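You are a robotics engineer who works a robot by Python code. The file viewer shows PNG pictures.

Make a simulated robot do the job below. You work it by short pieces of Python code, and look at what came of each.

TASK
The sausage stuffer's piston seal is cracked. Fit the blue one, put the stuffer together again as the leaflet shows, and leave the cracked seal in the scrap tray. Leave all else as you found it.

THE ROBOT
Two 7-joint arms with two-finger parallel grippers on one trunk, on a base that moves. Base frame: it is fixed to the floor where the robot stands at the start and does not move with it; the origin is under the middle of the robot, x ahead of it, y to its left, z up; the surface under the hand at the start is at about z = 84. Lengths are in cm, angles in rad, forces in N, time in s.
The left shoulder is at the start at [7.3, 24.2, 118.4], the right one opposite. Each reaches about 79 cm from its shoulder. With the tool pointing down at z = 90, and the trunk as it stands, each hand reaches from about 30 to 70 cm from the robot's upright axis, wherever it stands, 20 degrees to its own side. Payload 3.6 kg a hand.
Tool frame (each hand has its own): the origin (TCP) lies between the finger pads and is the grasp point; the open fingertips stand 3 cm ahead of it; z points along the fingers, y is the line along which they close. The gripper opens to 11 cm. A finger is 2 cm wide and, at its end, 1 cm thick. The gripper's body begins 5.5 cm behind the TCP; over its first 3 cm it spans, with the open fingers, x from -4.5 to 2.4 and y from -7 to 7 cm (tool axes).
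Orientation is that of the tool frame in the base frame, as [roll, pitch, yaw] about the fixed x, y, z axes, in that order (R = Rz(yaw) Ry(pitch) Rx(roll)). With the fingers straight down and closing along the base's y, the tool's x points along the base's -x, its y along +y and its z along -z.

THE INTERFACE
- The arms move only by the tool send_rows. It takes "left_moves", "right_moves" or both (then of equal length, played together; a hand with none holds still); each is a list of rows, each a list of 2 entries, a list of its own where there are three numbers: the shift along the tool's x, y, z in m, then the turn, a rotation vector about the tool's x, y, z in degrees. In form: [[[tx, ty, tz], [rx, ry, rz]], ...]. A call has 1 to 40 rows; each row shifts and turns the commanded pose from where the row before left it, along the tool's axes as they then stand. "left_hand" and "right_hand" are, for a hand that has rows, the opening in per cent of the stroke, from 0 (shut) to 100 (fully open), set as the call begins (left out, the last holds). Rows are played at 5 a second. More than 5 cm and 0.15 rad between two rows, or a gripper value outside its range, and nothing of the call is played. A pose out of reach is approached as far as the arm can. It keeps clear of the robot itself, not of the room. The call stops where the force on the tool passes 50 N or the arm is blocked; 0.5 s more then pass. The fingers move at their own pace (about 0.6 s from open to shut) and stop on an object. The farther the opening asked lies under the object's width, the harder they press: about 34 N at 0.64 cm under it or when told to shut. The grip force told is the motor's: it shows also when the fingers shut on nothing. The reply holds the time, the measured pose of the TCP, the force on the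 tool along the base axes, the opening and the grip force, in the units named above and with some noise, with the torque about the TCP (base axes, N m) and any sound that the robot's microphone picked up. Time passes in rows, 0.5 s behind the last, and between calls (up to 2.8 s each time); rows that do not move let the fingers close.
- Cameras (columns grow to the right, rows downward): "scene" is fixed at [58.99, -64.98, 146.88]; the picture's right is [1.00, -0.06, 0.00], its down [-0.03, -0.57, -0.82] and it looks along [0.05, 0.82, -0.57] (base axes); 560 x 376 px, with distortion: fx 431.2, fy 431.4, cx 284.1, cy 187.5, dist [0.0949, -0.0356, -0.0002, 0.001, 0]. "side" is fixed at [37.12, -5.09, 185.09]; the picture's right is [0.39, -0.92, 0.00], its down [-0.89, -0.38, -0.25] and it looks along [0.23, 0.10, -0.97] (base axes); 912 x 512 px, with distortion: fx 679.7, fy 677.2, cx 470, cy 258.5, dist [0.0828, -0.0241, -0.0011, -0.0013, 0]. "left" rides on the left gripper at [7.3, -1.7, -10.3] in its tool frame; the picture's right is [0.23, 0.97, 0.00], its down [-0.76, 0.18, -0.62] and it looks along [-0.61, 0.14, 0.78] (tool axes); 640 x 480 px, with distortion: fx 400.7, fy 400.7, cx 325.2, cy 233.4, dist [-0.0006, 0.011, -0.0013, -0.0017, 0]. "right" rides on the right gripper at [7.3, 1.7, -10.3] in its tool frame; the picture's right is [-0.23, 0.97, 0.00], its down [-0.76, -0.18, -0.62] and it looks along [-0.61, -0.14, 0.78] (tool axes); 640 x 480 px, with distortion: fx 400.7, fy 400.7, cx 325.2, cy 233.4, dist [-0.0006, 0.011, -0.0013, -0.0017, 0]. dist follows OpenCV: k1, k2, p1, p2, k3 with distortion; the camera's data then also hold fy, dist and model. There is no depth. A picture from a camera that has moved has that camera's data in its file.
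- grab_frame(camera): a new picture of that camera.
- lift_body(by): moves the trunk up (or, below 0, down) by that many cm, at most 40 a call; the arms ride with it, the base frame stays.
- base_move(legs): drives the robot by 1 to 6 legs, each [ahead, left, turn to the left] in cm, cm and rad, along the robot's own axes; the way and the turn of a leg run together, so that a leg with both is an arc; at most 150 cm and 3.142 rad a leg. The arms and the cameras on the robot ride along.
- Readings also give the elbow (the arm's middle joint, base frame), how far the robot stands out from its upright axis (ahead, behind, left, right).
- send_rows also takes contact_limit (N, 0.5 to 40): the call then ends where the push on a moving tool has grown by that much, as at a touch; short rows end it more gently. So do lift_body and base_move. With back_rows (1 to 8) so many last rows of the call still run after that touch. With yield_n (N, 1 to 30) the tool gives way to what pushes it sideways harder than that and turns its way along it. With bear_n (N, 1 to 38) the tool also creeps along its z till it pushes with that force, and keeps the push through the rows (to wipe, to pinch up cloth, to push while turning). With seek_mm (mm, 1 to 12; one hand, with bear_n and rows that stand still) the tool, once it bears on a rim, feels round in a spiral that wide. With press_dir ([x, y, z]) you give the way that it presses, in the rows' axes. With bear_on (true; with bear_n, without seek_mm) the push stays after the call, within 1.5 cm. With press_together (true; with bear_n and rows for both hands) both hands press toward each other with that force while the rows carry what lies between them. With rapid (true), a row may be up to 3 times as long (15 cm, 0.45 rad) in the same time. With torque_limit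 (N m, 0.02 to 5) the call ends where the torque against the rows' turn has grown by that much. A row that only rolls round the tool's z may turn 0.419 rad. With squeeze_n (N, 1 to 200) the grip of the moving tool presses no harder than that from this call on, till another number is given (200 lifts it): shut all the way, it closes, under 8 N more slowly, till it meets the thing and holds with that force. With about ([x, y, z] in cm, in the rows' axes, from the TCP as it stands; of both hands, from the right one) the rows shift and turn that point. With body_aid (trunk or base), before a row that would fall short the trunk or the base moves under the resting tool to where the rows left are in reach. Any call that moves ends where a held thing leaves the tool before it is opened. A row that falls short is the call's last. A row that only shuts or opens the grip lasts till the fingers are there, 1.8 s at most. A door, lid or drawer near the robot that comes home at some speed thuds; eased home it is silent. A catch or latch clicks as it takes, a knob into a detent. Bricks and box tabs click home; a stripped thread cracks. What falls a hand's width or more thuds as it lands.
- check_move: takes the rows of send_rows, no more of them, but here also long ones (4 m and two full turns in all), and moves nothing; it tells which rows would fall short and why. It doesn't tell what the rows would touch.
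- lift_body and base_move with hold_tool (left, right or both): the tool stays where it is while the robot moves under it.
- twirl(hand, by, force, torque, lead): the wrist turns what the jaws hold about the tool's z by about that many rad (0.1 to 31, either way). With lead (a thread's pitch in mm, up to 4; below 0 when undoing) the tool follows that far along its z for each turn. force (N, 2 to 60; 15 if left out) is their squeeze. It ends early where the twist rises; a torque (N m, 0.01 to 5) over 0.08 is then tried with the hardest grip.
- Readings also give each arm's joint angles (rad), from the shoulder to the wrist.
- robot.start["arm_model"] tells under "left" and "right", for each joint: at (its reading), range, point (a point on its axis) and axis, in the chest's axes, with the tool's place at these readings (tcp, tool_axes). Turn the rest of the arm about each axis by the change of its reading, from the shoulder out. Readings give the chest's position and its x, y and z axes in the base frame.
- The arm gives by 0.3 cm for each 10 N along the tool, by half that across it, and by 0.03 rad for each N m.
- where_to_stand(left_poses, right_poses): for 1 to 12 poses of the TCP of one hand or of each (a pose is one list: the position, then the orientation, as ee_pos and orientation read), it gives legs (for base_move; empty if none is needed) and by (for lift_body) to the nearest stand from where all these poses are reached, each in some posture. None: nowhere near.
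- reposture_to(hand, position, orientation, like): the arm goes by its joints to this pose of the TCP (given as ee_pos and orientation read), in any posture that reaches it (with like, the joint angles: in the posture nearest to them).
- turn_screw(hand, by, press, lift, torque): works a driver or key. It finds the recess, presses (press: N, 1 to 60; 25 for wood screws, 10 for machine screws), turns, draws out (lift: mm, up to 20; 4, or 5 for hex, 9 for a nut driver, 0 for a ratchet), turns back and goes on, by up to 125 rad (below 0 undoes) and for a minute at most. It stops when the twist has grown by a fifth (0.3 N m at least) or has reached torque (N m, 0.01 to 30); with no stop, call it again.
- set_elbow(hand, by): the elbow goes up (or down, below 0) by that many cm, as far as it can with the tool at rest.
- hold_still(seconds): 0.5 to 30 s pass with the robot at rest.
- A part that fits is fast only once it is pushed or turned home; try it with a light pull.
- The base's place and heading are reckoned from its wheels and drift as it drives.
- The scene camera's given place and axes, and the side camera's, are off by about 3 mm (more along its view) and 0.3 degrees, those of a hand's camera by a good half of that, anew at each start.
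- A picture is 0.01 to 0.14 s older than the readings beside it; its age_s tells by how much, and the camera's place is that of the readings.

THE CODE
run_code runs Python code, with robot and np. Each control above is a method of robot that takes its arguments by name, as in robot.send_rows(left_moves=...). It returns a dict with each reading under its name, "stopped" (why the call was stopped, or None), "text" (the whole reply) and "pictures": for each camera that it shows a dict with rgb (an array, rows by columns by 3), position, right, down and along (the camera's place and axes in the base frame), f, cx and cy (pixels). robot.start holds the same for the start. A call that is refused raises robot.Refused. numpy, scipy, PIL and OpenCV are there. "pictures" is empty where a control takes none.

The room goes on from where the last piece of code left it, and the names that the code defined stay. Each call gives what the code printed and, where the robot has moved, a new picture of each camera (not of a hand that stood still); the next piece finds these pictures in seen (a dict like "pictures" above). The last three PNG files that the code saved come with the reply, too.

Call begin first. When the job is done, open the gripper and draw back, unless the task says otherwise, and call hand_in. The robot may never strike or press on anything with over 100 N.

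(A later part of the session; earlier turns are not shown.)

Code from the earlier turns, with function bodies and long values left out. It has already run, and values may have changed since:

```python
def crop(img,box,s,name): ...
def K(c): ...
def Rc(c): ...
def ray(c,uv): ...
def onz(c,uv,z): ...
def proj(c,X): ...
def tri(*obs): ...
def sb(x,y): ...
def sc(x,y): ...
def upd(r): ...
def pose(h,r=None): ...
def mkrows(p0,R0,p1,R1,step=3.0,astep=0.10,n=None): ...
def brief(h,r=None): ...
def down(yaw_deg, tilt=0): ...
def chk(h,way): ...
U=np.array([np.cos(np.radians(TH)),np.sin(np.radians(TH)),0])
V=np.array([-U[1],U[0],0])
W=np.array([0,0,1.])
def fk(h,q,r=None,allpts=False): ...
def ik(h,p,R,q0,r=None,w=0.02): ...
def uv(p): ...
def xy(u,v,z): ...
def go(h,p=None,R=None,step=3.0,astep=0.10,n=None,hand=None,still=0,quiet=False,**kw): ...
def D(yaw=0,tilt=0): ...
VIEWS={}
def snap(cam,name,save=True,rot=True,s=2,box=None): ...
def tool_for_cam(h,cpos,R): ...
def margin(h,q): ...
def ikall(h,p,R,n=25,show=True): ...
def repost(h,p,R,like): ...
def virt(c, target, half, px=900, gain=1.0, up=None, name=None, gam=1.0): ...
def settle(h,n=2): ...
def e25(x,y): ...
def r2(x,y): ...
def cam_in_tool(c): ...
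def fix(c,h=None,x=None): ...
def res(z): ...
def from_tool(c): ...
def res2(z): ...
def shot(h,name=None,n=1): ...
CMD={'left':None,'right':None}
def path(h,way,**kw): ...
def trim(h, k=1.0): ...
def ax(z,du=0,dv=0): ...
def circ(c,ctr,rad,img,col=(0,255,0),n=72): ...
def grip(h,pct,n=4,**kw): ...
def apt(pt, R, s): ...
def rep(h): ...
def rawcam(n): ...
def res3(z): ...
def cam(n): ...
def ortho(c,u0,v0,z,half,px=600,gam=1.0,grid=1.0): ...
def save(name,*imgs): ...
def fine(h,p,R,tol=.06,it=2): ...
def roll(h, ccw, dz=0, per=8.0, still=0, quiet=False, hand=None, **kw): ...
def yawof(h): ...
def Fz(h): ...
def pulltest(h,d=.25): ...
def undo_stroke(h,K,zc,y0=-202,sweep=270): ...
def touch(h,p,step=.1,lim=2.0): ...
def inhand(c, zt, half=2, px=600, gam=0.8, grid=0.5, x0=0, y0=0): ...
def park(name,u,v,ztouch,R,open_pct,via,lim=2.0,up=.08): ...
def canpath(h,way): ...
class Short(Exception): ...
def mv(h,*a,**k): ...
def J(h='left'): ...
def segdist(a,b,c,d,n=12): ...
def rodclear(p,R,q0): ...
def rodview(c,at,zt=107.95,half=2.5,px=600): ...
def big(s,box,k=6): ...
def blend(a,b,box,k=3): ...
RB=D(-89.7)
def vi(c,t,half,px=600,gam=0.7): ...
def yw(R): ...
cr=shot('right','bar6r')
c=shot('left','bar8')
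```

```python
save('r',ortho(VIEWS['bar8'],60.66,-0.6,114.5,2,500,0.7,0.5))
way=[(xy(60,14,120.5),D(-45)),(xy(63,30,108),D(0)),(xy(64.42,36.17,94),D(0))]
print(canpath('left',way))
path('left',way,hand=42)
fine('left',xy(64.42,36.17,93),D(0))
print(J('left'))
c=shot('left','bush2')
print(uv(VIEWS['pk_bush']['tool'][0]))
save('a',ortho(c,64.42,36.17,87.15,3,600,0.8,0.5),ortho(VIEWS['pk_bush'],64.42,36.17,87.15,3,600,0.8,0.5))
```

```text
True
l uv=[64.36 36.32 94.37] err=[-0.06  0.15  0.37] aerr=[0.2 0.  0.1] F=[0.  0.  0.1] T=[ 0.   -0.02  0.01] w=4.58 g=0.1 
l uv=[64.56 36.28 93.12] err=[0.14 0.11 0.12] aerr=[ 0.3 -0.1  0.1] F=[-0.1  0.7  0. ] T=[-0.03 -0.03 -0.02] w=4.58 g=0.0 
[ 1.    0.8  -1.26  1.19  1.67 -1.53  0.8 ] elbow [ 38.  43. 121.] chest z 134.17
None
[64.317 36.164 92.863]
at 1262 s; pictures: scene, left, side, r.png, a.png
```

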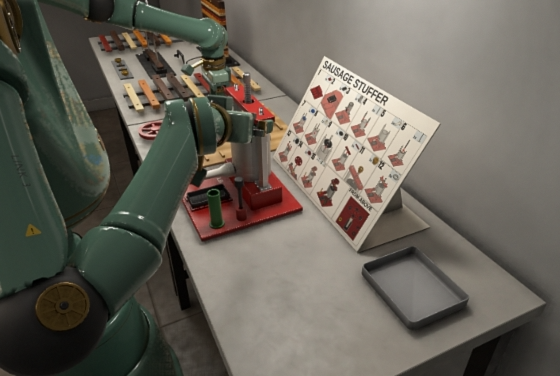

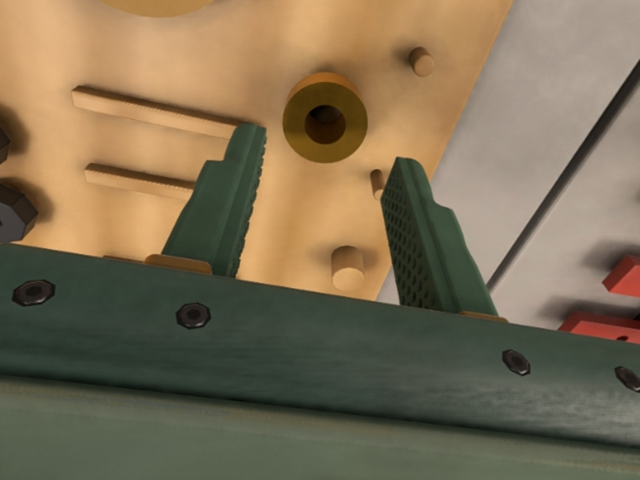

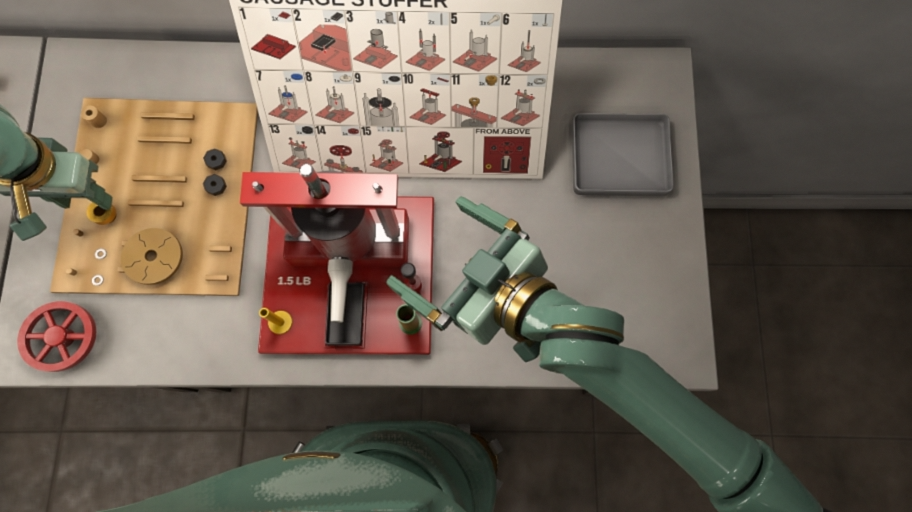

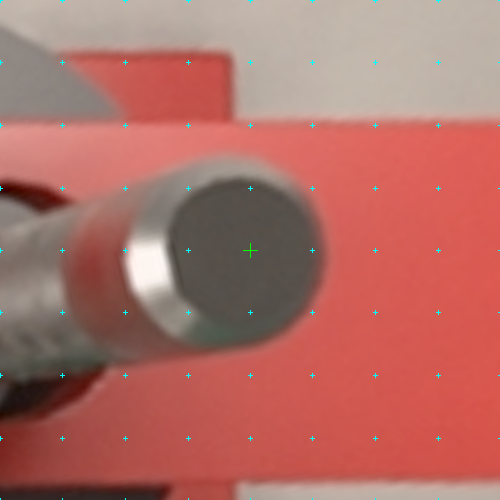

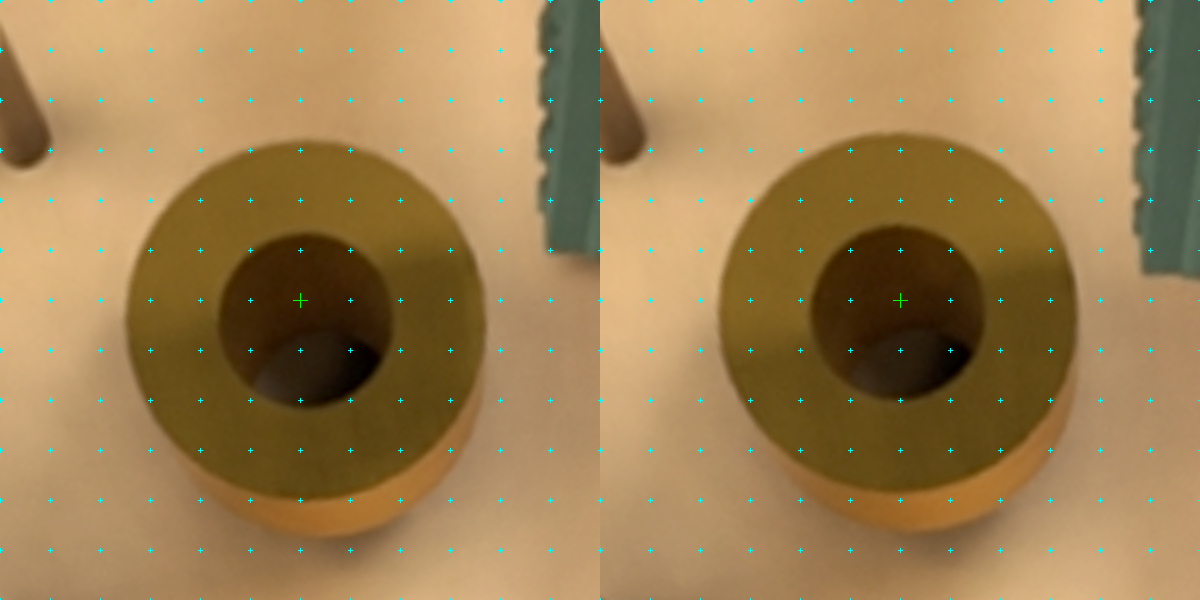

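```python
P=xy(64.25,36.13,89.26)
fine('left',P+W*1.2,D(0))
mv('left',P,D(0),step=0.3,contact_limit=3)
fine('left',P,D(0))
grip('left',0,7,squeeze_n=20)
mv('left',P+W*4,D(0),step=0.6)
c=shot('left','bushh2')
save('a',inhand(c,2.1,2.5),inhand(VIEWS['bushh'],2.1,2.5),inhand(VIEWS['bushg'],2.1,2.5))
print(uv(VIEWS['bushg']['tool'][0]))
```

```text
l uv=[64.4  36.07 90.57] err=[ 0.15 -0.06  0.11] aerr=[-0.2  0.2 -0.1] F=[ 0.6 -0.8 -0.5] T=[-0.04 -0.02  0.04] w=4.58 g=0.0 
l uv=[64.45 36.01 89.36] err=[ 0.2  -0.12  0.1 ] aerr=[0.3 0.1 0.1] F=[ 0.2  1.2 -0.1] T=[ 0.    0.   -0.02] w=4.58 g=0.1 
l uv=[64.24 36.21 89.21] err=[-0.01  0.08 -0.05] aerr=[-0.1 -0.2 -0.2] F=[-1.1 -0.2  0.3] T=[ 0.02  0.   -0.01] w=4.58 g=0.1 
l uv=[64.19 36.18 89.25] err=[-0.06  0.05 -0.01] aerr=[-0.1 -0.1 -0.2] F=[-0.3 -0.6  1.4] T=[0.04 0.02 0.03] w=3.54 g=19.8 
l uv=[64.08 36.28 93.39] err=[-0.17  0.15  0.13] aerr=[-0.1 -0.1 -0.2] F=[-0.2 -0.6 -0.9] T=[0.03 0.02 0.01] w=3.54 g=19.2 
[ 60.6    -0.695 111.704]
at 1274 s; pictures: scene, left, side, a.png
```

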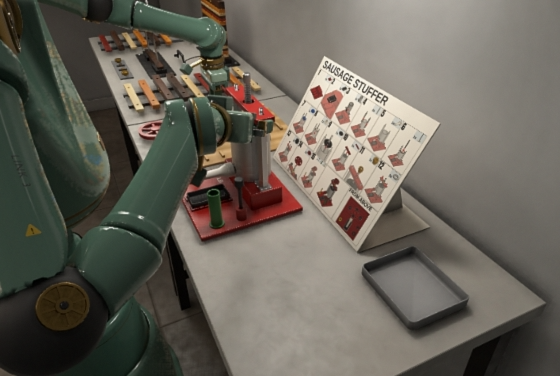

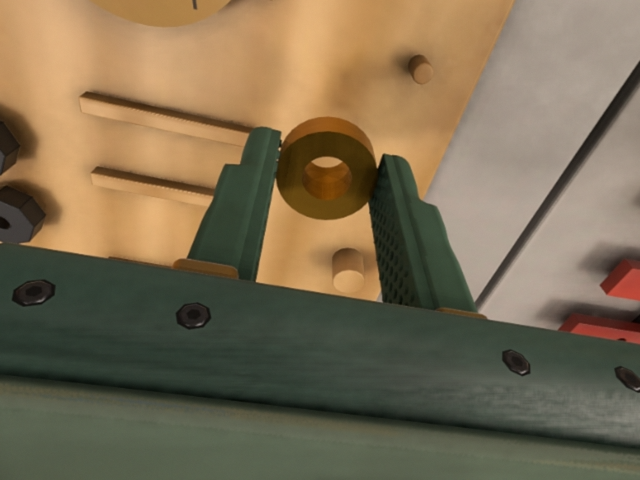

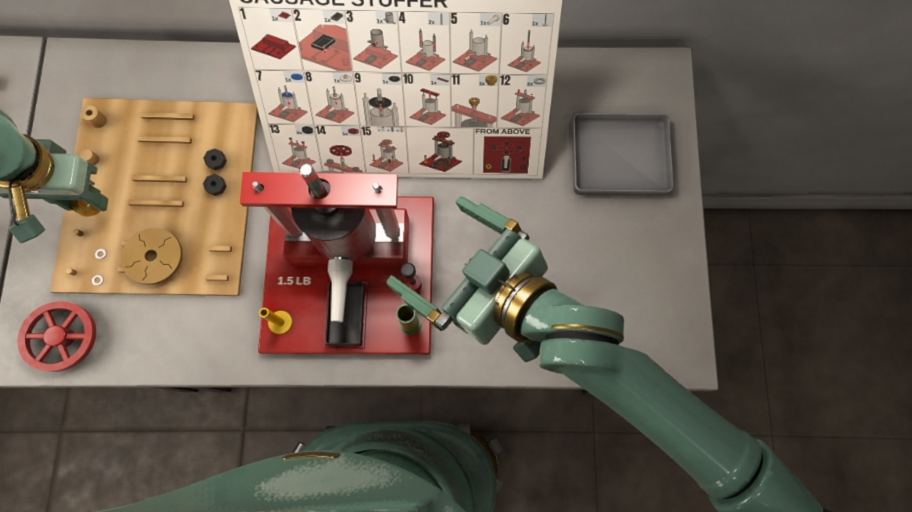

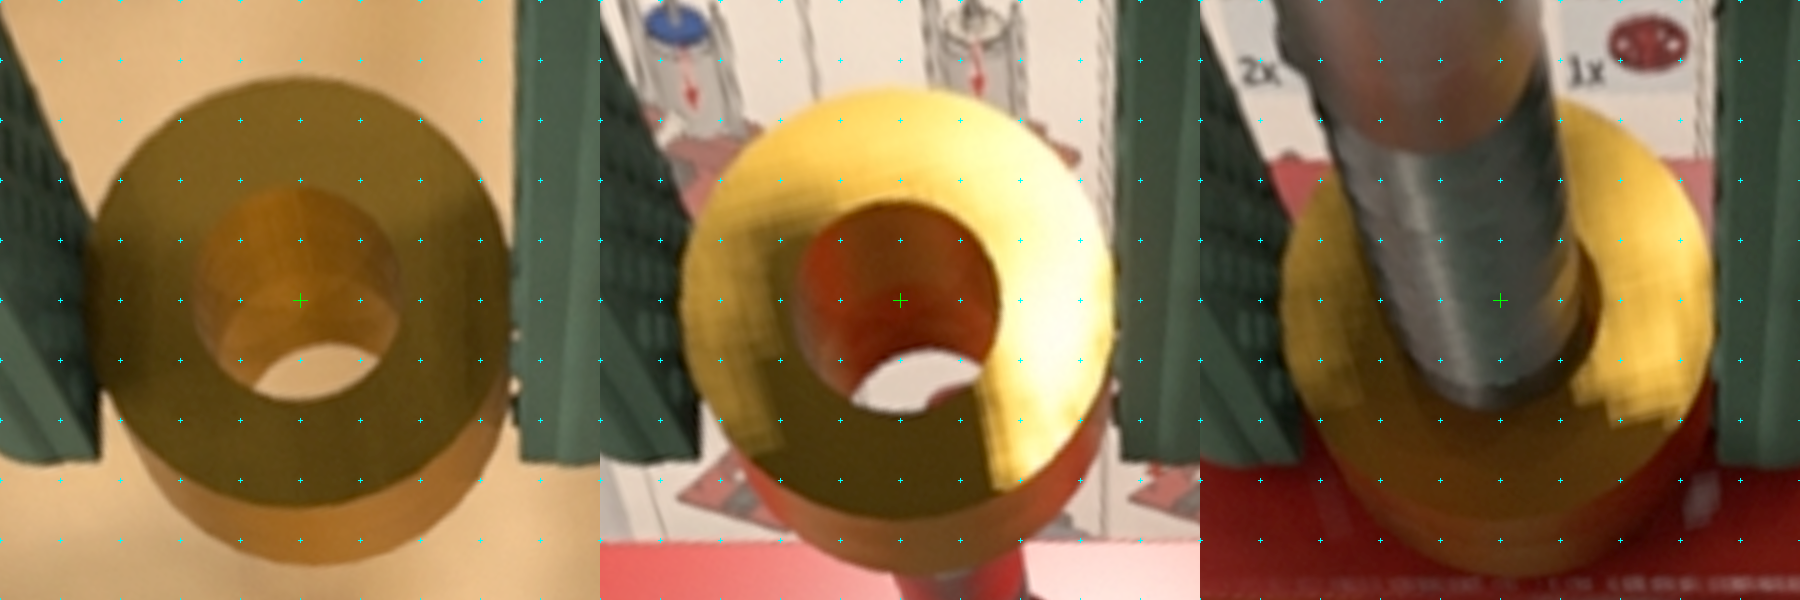

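```python
way=[(xy(62,30,108),D(0)),(xy(60.5,14,121.5),D(0)),(xy(60.55,-0.6,121.5),D(0))]
print(canpath('left',way))
path('left',way)
fine('left',xy(60.55,-0.6,121.5),D(0))
c1=shot('left','bush3')
fine('left',xy(60.55,-0.6,119.5),D(0))
print(J('left'))
c=shot('left','bush4'); cr=shot('right','bush4r')
print(uv(c1['tool'][0]),uv(c['tool'][0]))
save('a',ortho(c1,60.66,-0.6,114.5,2,600,0.7,0.5),vi(cr,xy(60.66,-0.6,115.5),3))
```

```text
True
l uv=[ 60.53  -0.49 121.41] err=[-0.02  0.11 -0.09] aerr=[-0.2 -0.1 -0.2] F=[0.2 0.6 0.1] T=[0.02 0.03 0.01] w=3.54 g=19.3 
l uv=[ 60.48  -0.6  121.56] err=[-0.07 -0.    0.06] aerr=[0.1 0.2 0.5] F=[-0.6 -0.2 -0.2] T=[-0.01 -0.02  0.  ] w=3.54 g=19.5 
l uv=[ 60.6   -0.62 119.38] err=[ 0.05 -0.02 -0.12] aerr=[-0.1 -0.1 -0.2] F=[-0.4  0.2 -1. ] T=[0.02 0.06 0.  ] w=3.54 g=19.9 
[ 1.66  0.2  -1.49  1.5   2.29 -2.04  1.96] elbow [ 49.  26. 136.] chest z 134.17
None
[ 60.553  -0.668 121.632] [ 60.58   -0.636 119.408]
at 1285 s; pictures: scene, left, side, a.png
```

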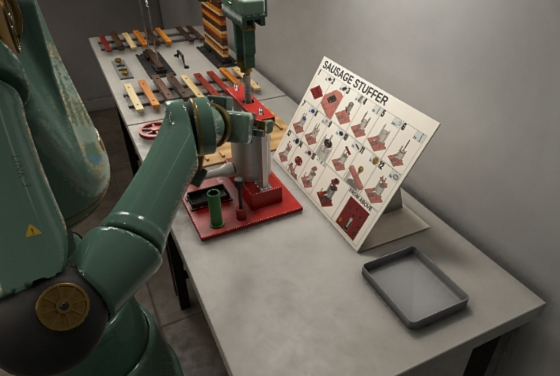

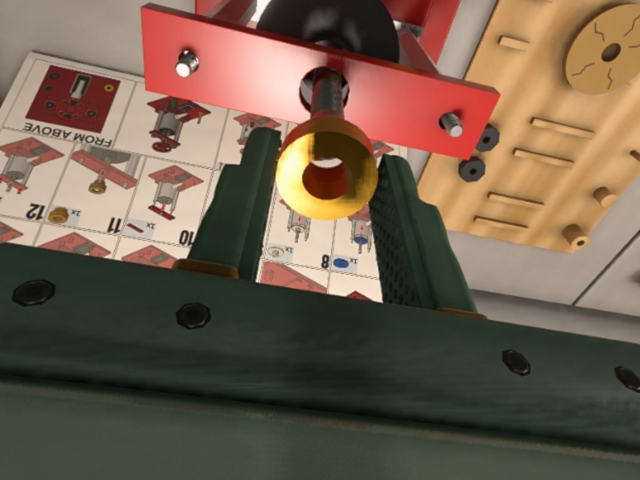

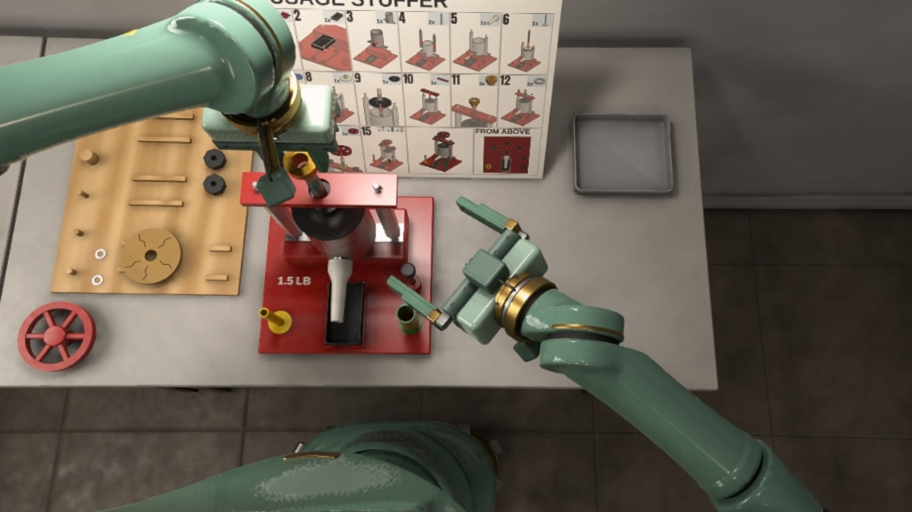

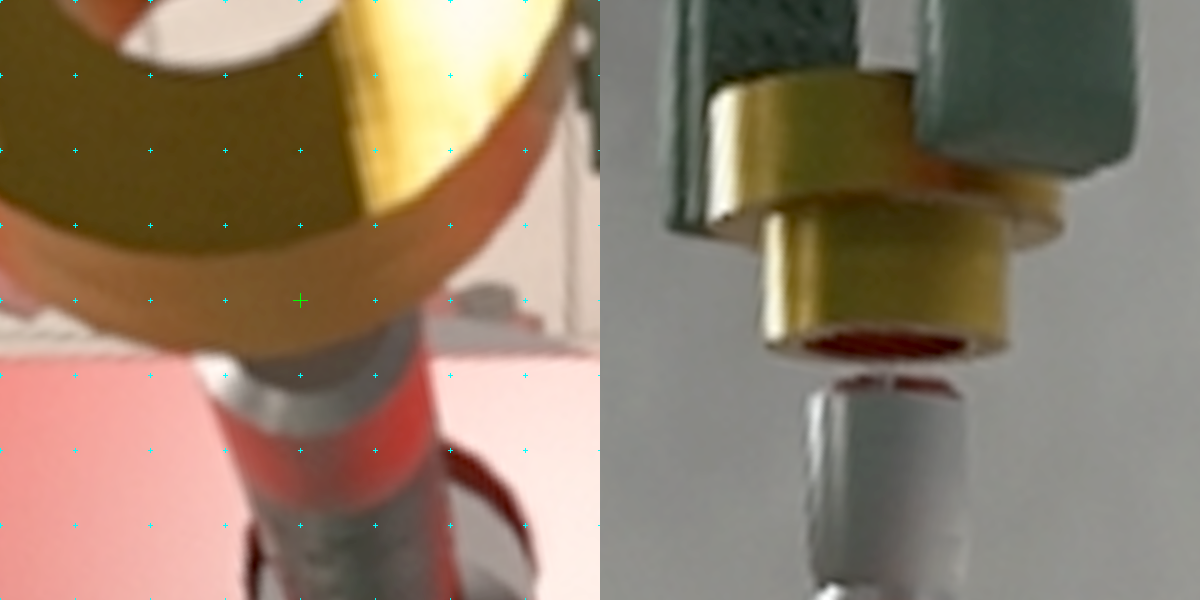

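```python
r=touch('left',xy(60.55,-0.6,117.5),step=0.1,lim=3.0)
if CMD['left'] is not None and uv(pose('left')[0])[2]<117.8:
    r=touch('left',xy(60.55,-0.6,113.3),step=0.25,lim=4.0)
c=shot('left','bush5'); cr=shot('right','bush5r')
print(uv(c['tool'][0]))
save('a',vi(cr,xy(60.66,-0.6,109.5),3))
```

```text
l uv=[ 60.63  -0.47 117.49] err=[ 0.08  0.13 -0.01] aerr=[-0.1 -0.1 -0.2] F=[-0.3  0.  -1.1] T=[ 0.02 -0.02  0.04] w=3.54 g=19.5 
l uv=[ 60.53  -0.44 113.2 ] err=[-0.02  0.16 -0.1 ] aerr=[-0.1 -0.1 -0.2] F=[ 0.6 -0.6 -0.9] T=[-0.03  0.01 -0.01] w=3.54 g=19.3 
[ 60.557  -0.45  113.149]
at 1295 s; pictures: scene, left, side, a.png
```

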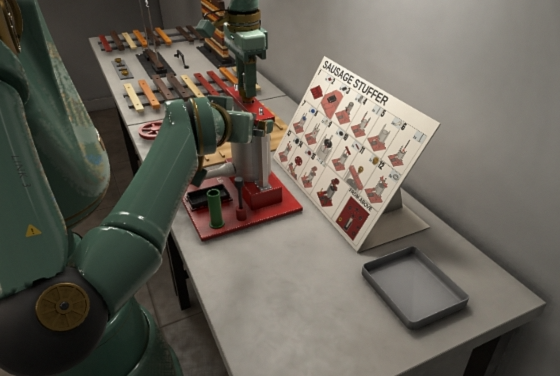

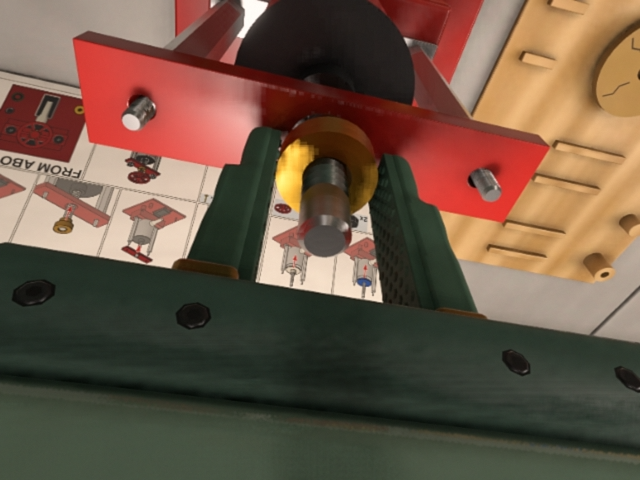

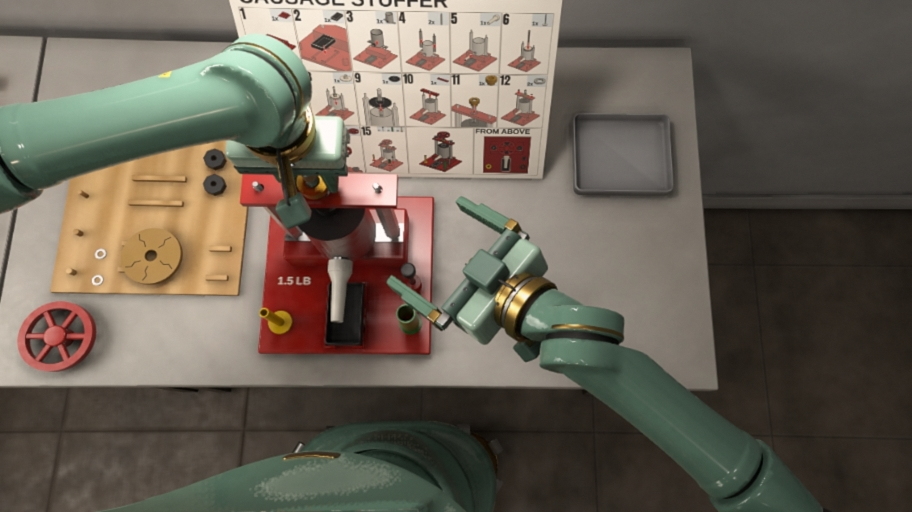

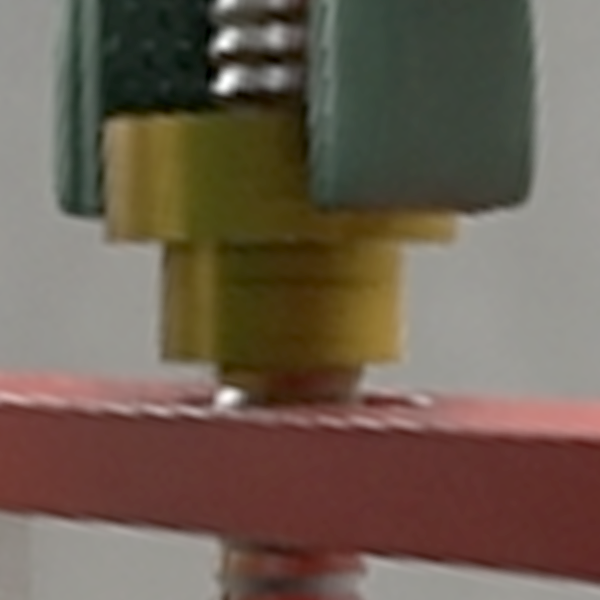

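```python
mv('left',xy(60.57,-0.74,113.3),D(0),step=0.1,still=2)
c=shot('left','tmp'); print(uv(c['tool'][0]))
r=touch('left',xy(60.57,-0.74,111.4),step=0.1,lim=4.0)
c=shot('left','bush6'); cr=shot('right','bush6r')
print(uv(c['tool'][0]))
save('a',vi(cr,xy(60.66,-0.6,109.0),3))
```

```text
l uv=[ 60.57  -0.71 113.33] err=[-0.    0.03  0.03] aerr=[-0.1 -0.1 -0.2] F=[ 0.5 -0.7 -0.6] T=[ 0.    0.01 -0.03] w=3.54 g=19.3 
[ 60.575  -0.666 113.289]
l uv=[ 60.64  -0.68 112.84] err=[0.07 0.06 0.  ] aerr=[-0.1 -0.1 -0.2] F=[-0.9  0.6 -0.2] T=[-0.03 -0.03  0.02] w=3.54 g=19.6 TOUCH 
[ 60.616  -0.685 112.841]
at 1299 s; pictures: scene, left, side, a.png
```

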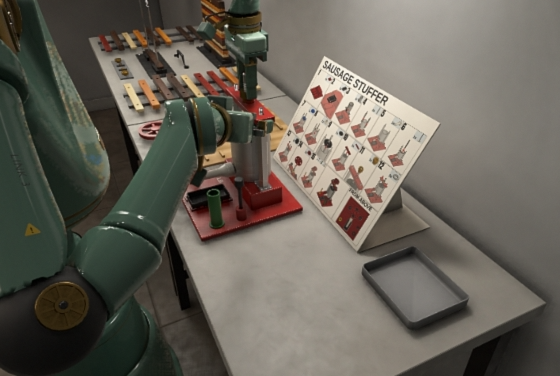

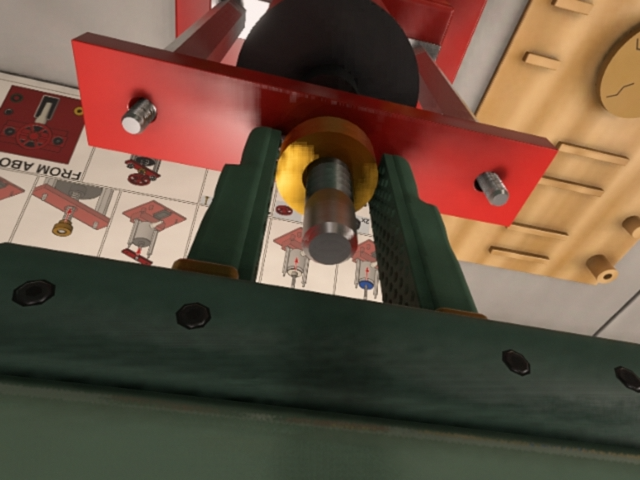

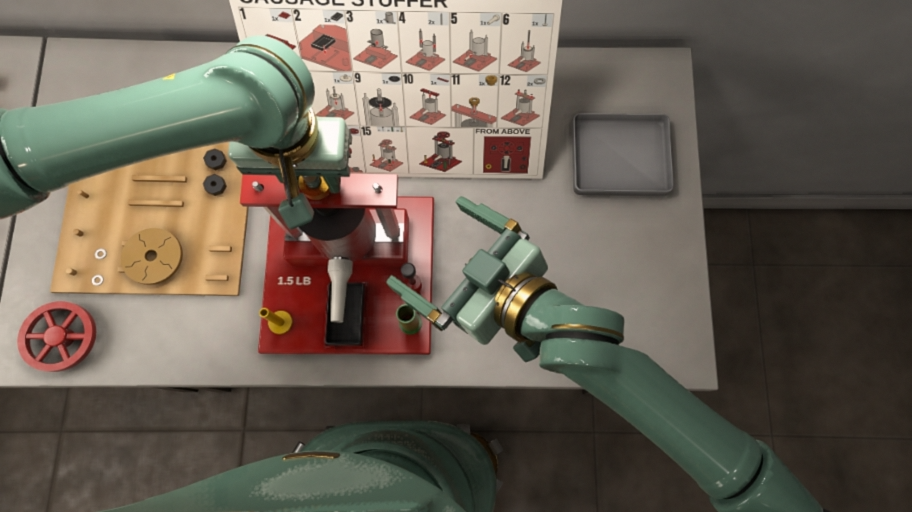

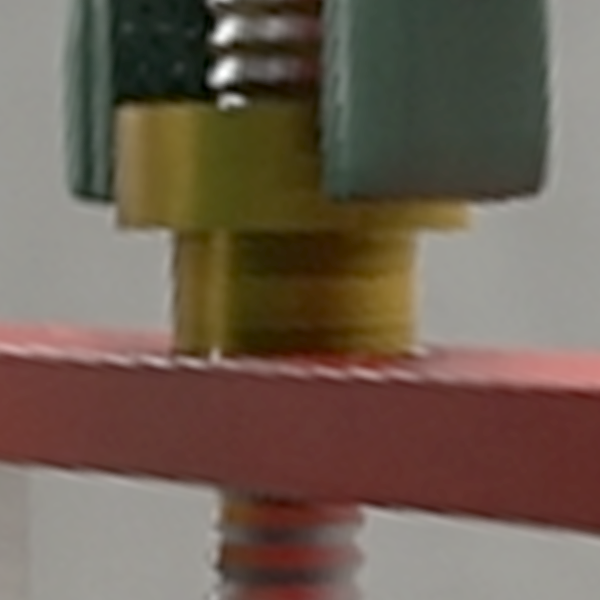

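```python
save('a',ortho(VIEWS['bush3'],60.66,-0.6,108.4,2.5,600,0.7,0.5),ortho(VIEWS['bush4'],60.66,-0.6,108.4,2.5,600,0.7,0.5),ortho(VIEWS['bar8'],60.66,-0.6,108.4,2.5,600,0.7,0.5))
save('b',ortho(c,60.66,-0.6,108.4,10,1000,0.7,1),ortho(VIEWS['bushg'],60.66,-0.6,108.4,10,1000,0.7,1))
```

```text
at 1299 s; pictures: a.png, b.png
```

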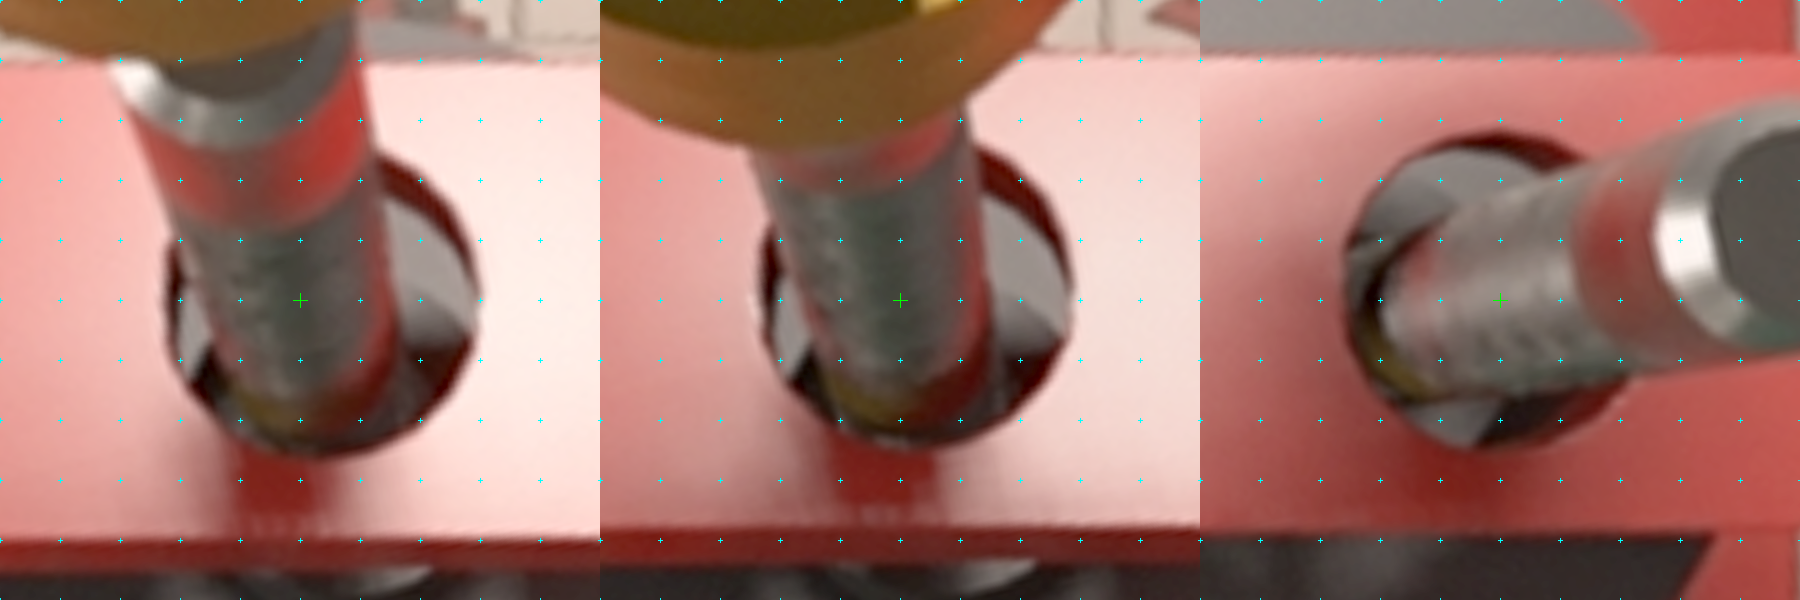

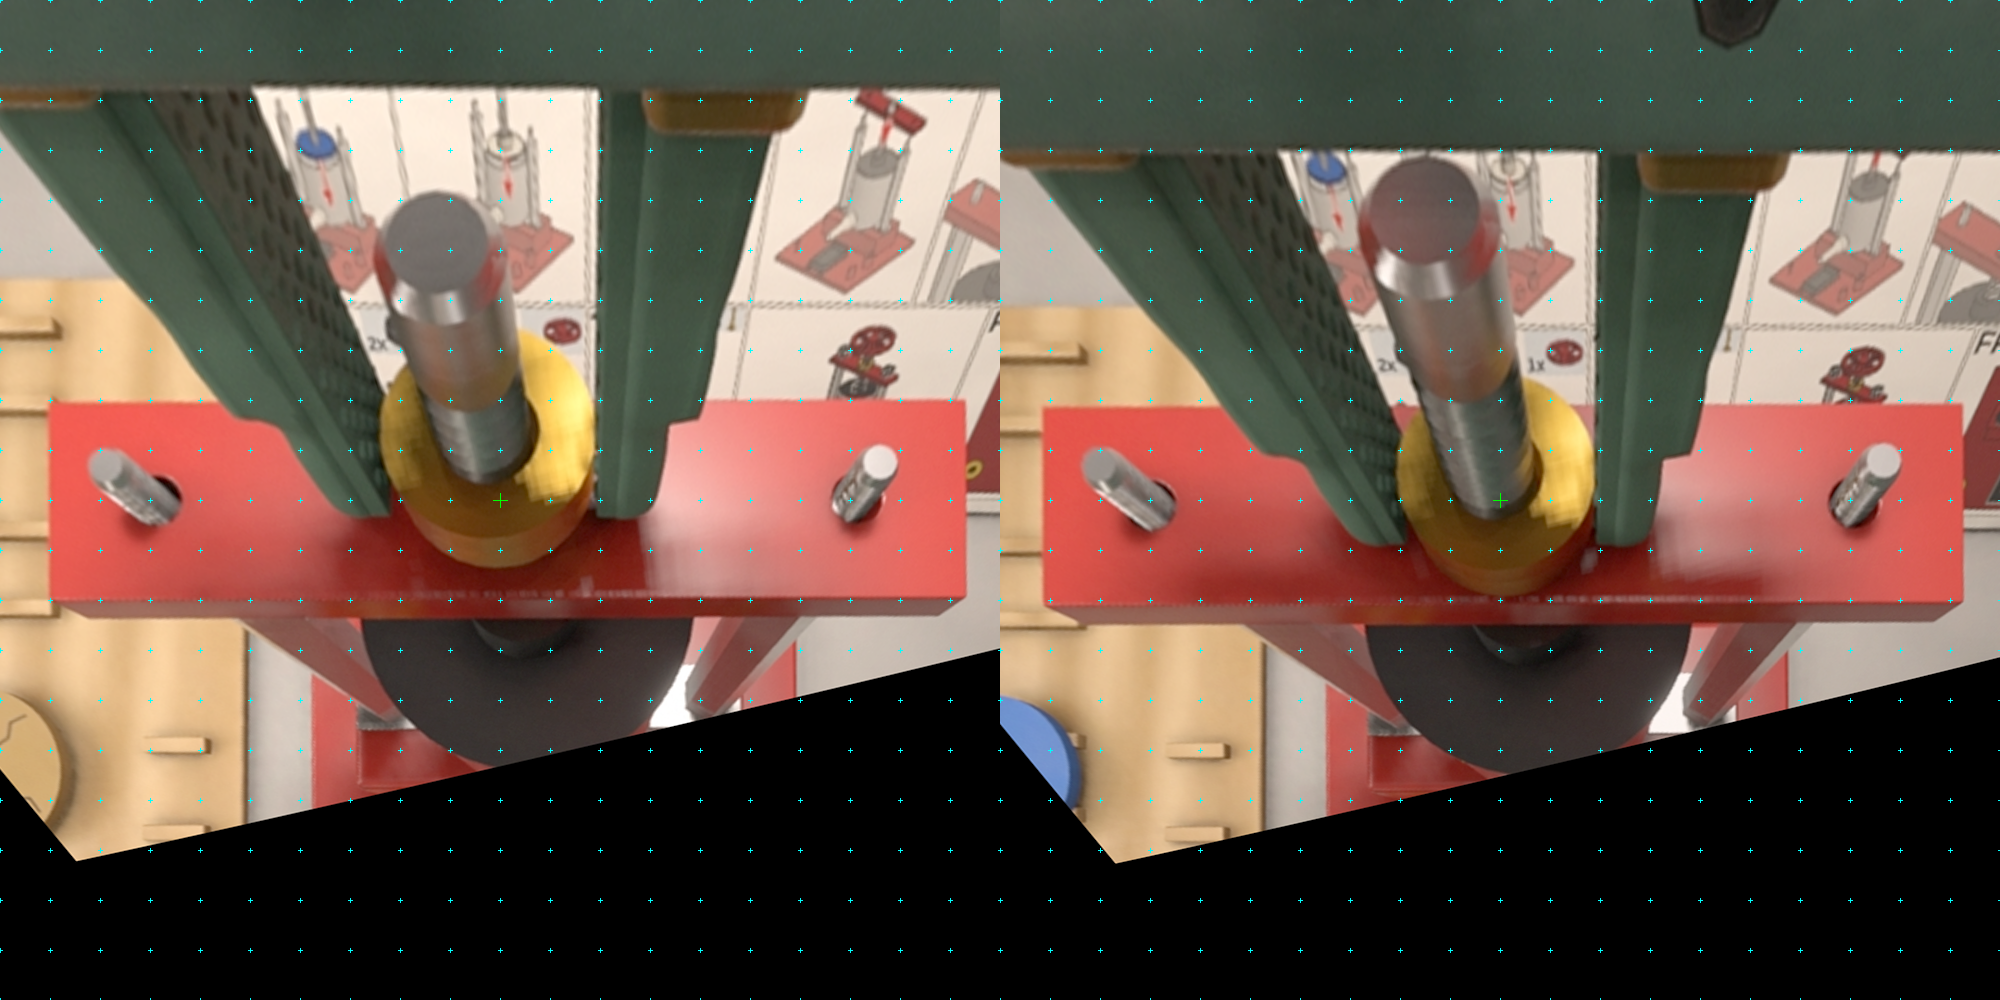

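```python
print(uv(CMD['left'][0]) if CMD['left'] is not None else None)
p0=uv(pose('left')[0])
mv('left',xy(p0[0]-0.04,p0[1]-0.11,p0[2]+0.15),D(0),step=0.1,still=2)
c=shot('left','tmp'); print(uv(c['tool'][0]))
r=touch('left',xy(p0[0]-0.04,p0[1]-0.11,111.4),step=0.1,lim=4.0)
c=shot('left','bush6'); cr=shot('right','bush6r')
print(uv(c['tool'][0]))
save('a',vi(cr,xy(60.66,-0.6,109.0),3))
```

```text
[ 60.57  -0.74 112.84]
l uv=[ 60.64  -0.64 113.02] err=[0.04 0.16 0.03] aerr=[ 0.  -0.1 -0.2] F=[-0.6  1.  -1.4] T=[ 0.04  0.01 -0.01] w=3.54 g=20.1 
[ 60.583  -0.742 112.996]
l uv=[ 60.69  -0.5  111.74] err=[0.09 0.31 0.  ] aerr=[-0.1 -0.1 -0.2] F=[-0.4  0.6 -0.5] T=[ 0.04 -0.02  0.01] w=3.54 g=20.2 TOUCH 
[ 60.505  -0.713 111.71 ]
at 1305 s; pictures: scene, left, side, a.png
```

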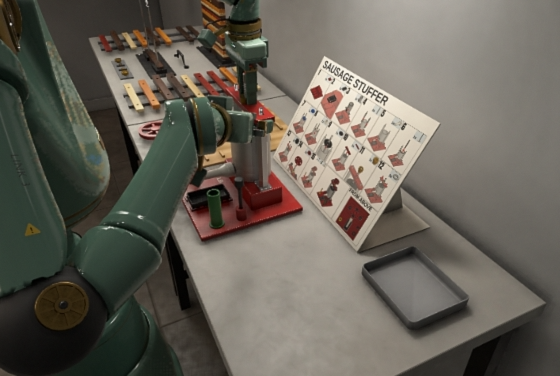

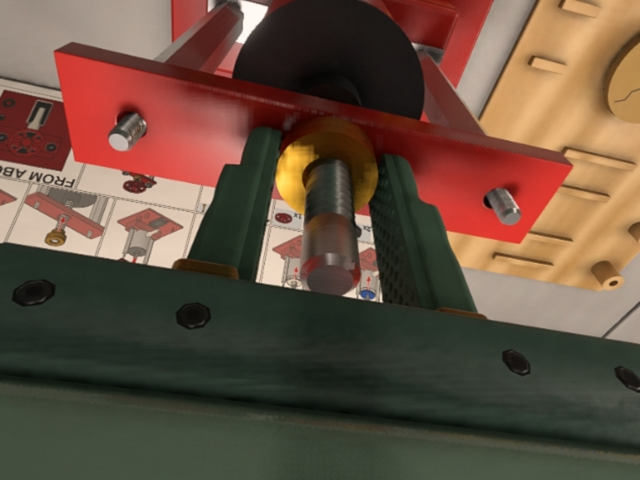

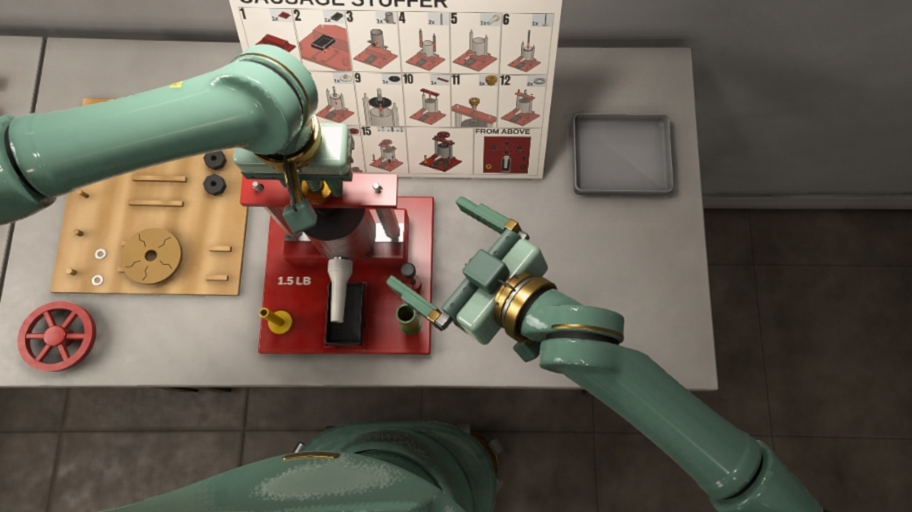

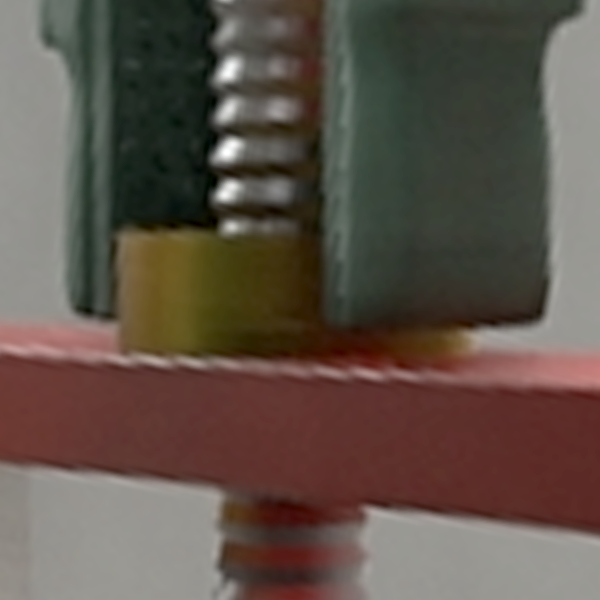

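```python
pc=uv(CMD['left'][0]); print(pc)
mv('left',xy(pc[0],pc[1]+0.2,pc[2]+0.03),D(0),step=0.07,still=2)
c=shot('left','tmp'); print(uv(c['tool'][0]))
save('b',ortho(c,60.66,-0.6,108.4,10,1000,0.7,1)[330:680])
```

```text
[ 60.6    -0.801 111.74 ]
l uv=[ 60.61  -0.6  111.7 ] err=[ 0.01 -0.   -0.07] aerr=[-0.2 -0.1 -0.2] F=[ 0.3 -1.6 -0.5] T=[-0.06 -0.04  0.02] w=3.54 g=19.5 
[ 60.579  -0.641 111.65 ]
at 1307 s; pictures: scene, side, b.png
```

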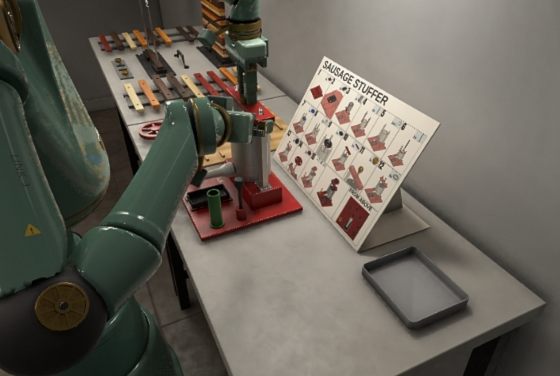

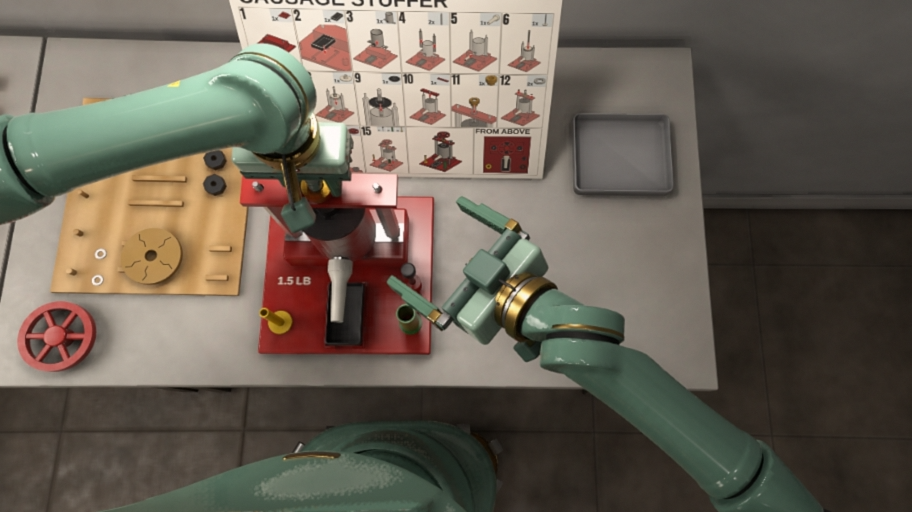

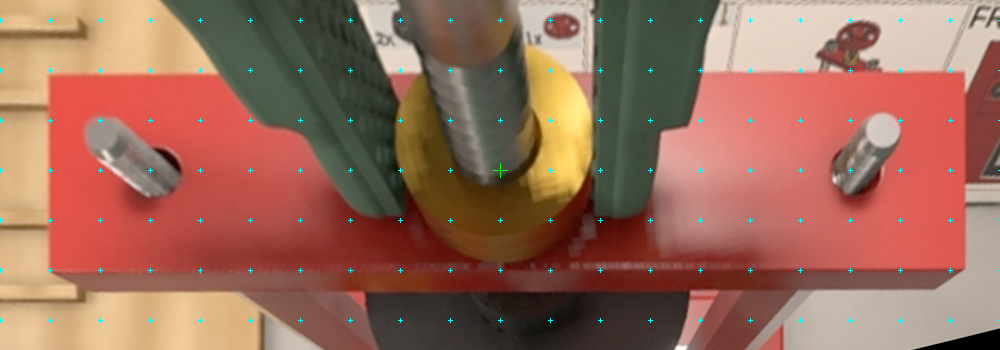

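```python
mv('left',xy(pc[0],pc[1]+0.32,pc[2]+0.05),D(0),step=0.06,still=2)
c=shot('left','tmp'); print(uv(c['tool'][0]))
im1=ortho(c,60.66,-0.6,108.4,10,1000,0.7,1)[330:680]
mv('left',xy(pc[0],pc[1]+0.2,pc[2]+0.03),D(0),step=0.06,still=2)
for dz in [0.1,0.2,0.3]:
    mv('left',xy(pc[0],pc[1]+0.2,pc[2]-dz),D(0),step=0.1,still=2)
    if Fz('left')>6: break
mv('left',xy(pc[0],pc[1]+0.2,pc[2]),D(0),step=0.1,still=1)
grip('left',42,5)
c=shot('left','bush7'); print(uv(c['tool'][0]))
save('b',np.vstack([im1,ortho(c,60.66,-0.6,108.4,10,1000,0.7,1)[330:680],ortho(VIEWS['bushg'],60.66,-0.6,108.4,10,1000,0.7,1)[330:680]]))
```

```text
l uv=[ 60.58  -0.46 111.75] err=[-0.02  0.02 -0.04] aerr=[-0.2 -0.1 -0.2] F=[-0.2 -2.4 -0.7] T=[-0.11  0.05 -0.01] w=3.54 g=20.2 
[ 60.556  -0.471 111.762]
l uv=[ 60.68  -0.59 111.62] err=[ 0.08  0.01 -0.15] aerr=[-0.1 -0.1 -0.2] F=[-0.3 -0.9 -1.6] T=[0.01 0.01 0.01] w=3.54 g=19.9 
l uv=[ 60.65  -0.59 111.59] err=[ 0.05  0.01 -0.05] aerr=[-0.1 -0.1 -0.2] F=[0.9 0.4 0.2] T=[-0.01 -0.04 -0.02] w=3.54 g=20.0 
l uv=[ 60.62  -0.61 111.59] err=[ 0.02 -0.01  0.05] aerr=[-0.1 -0.1 -0.2] F=[1.  0.8 3.9] T=[0.   0.   0.01] w=3.54 g=20.1 
l uv=[ 60.62  -0.61 111.59] err=[ 0.02 -0.01  0.15] aerr=[-0.1 -0.1 -0.2] F=[1.4 0.8 3.4] T=[0.06 0.01 0.02] w=3.54 g=19.8 
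l uv=[ 60.66  -0.58 111.71] err=[ 0.06  0.02 -0.03] aerr=[-0.1 -0.1 -0.2] F=[ 0.5 -0.2 -1.2] T=[ 0.01 -0.03  0.  ] w=3.54 g=19.6 
l uv=[ 60.66  -0.58 111.73] err=[ 0.06  0.02 -0.01] aerr=[-0.1 -0.1 -0.2] F=[-0.2  0.3 -0.7] T=[-0.01  0.01  0.  ] w=4.63 g=0.1 
[ 60.646  -0.646 111.728]
at 1315 s; pictures: scene, left, side, b.png
```

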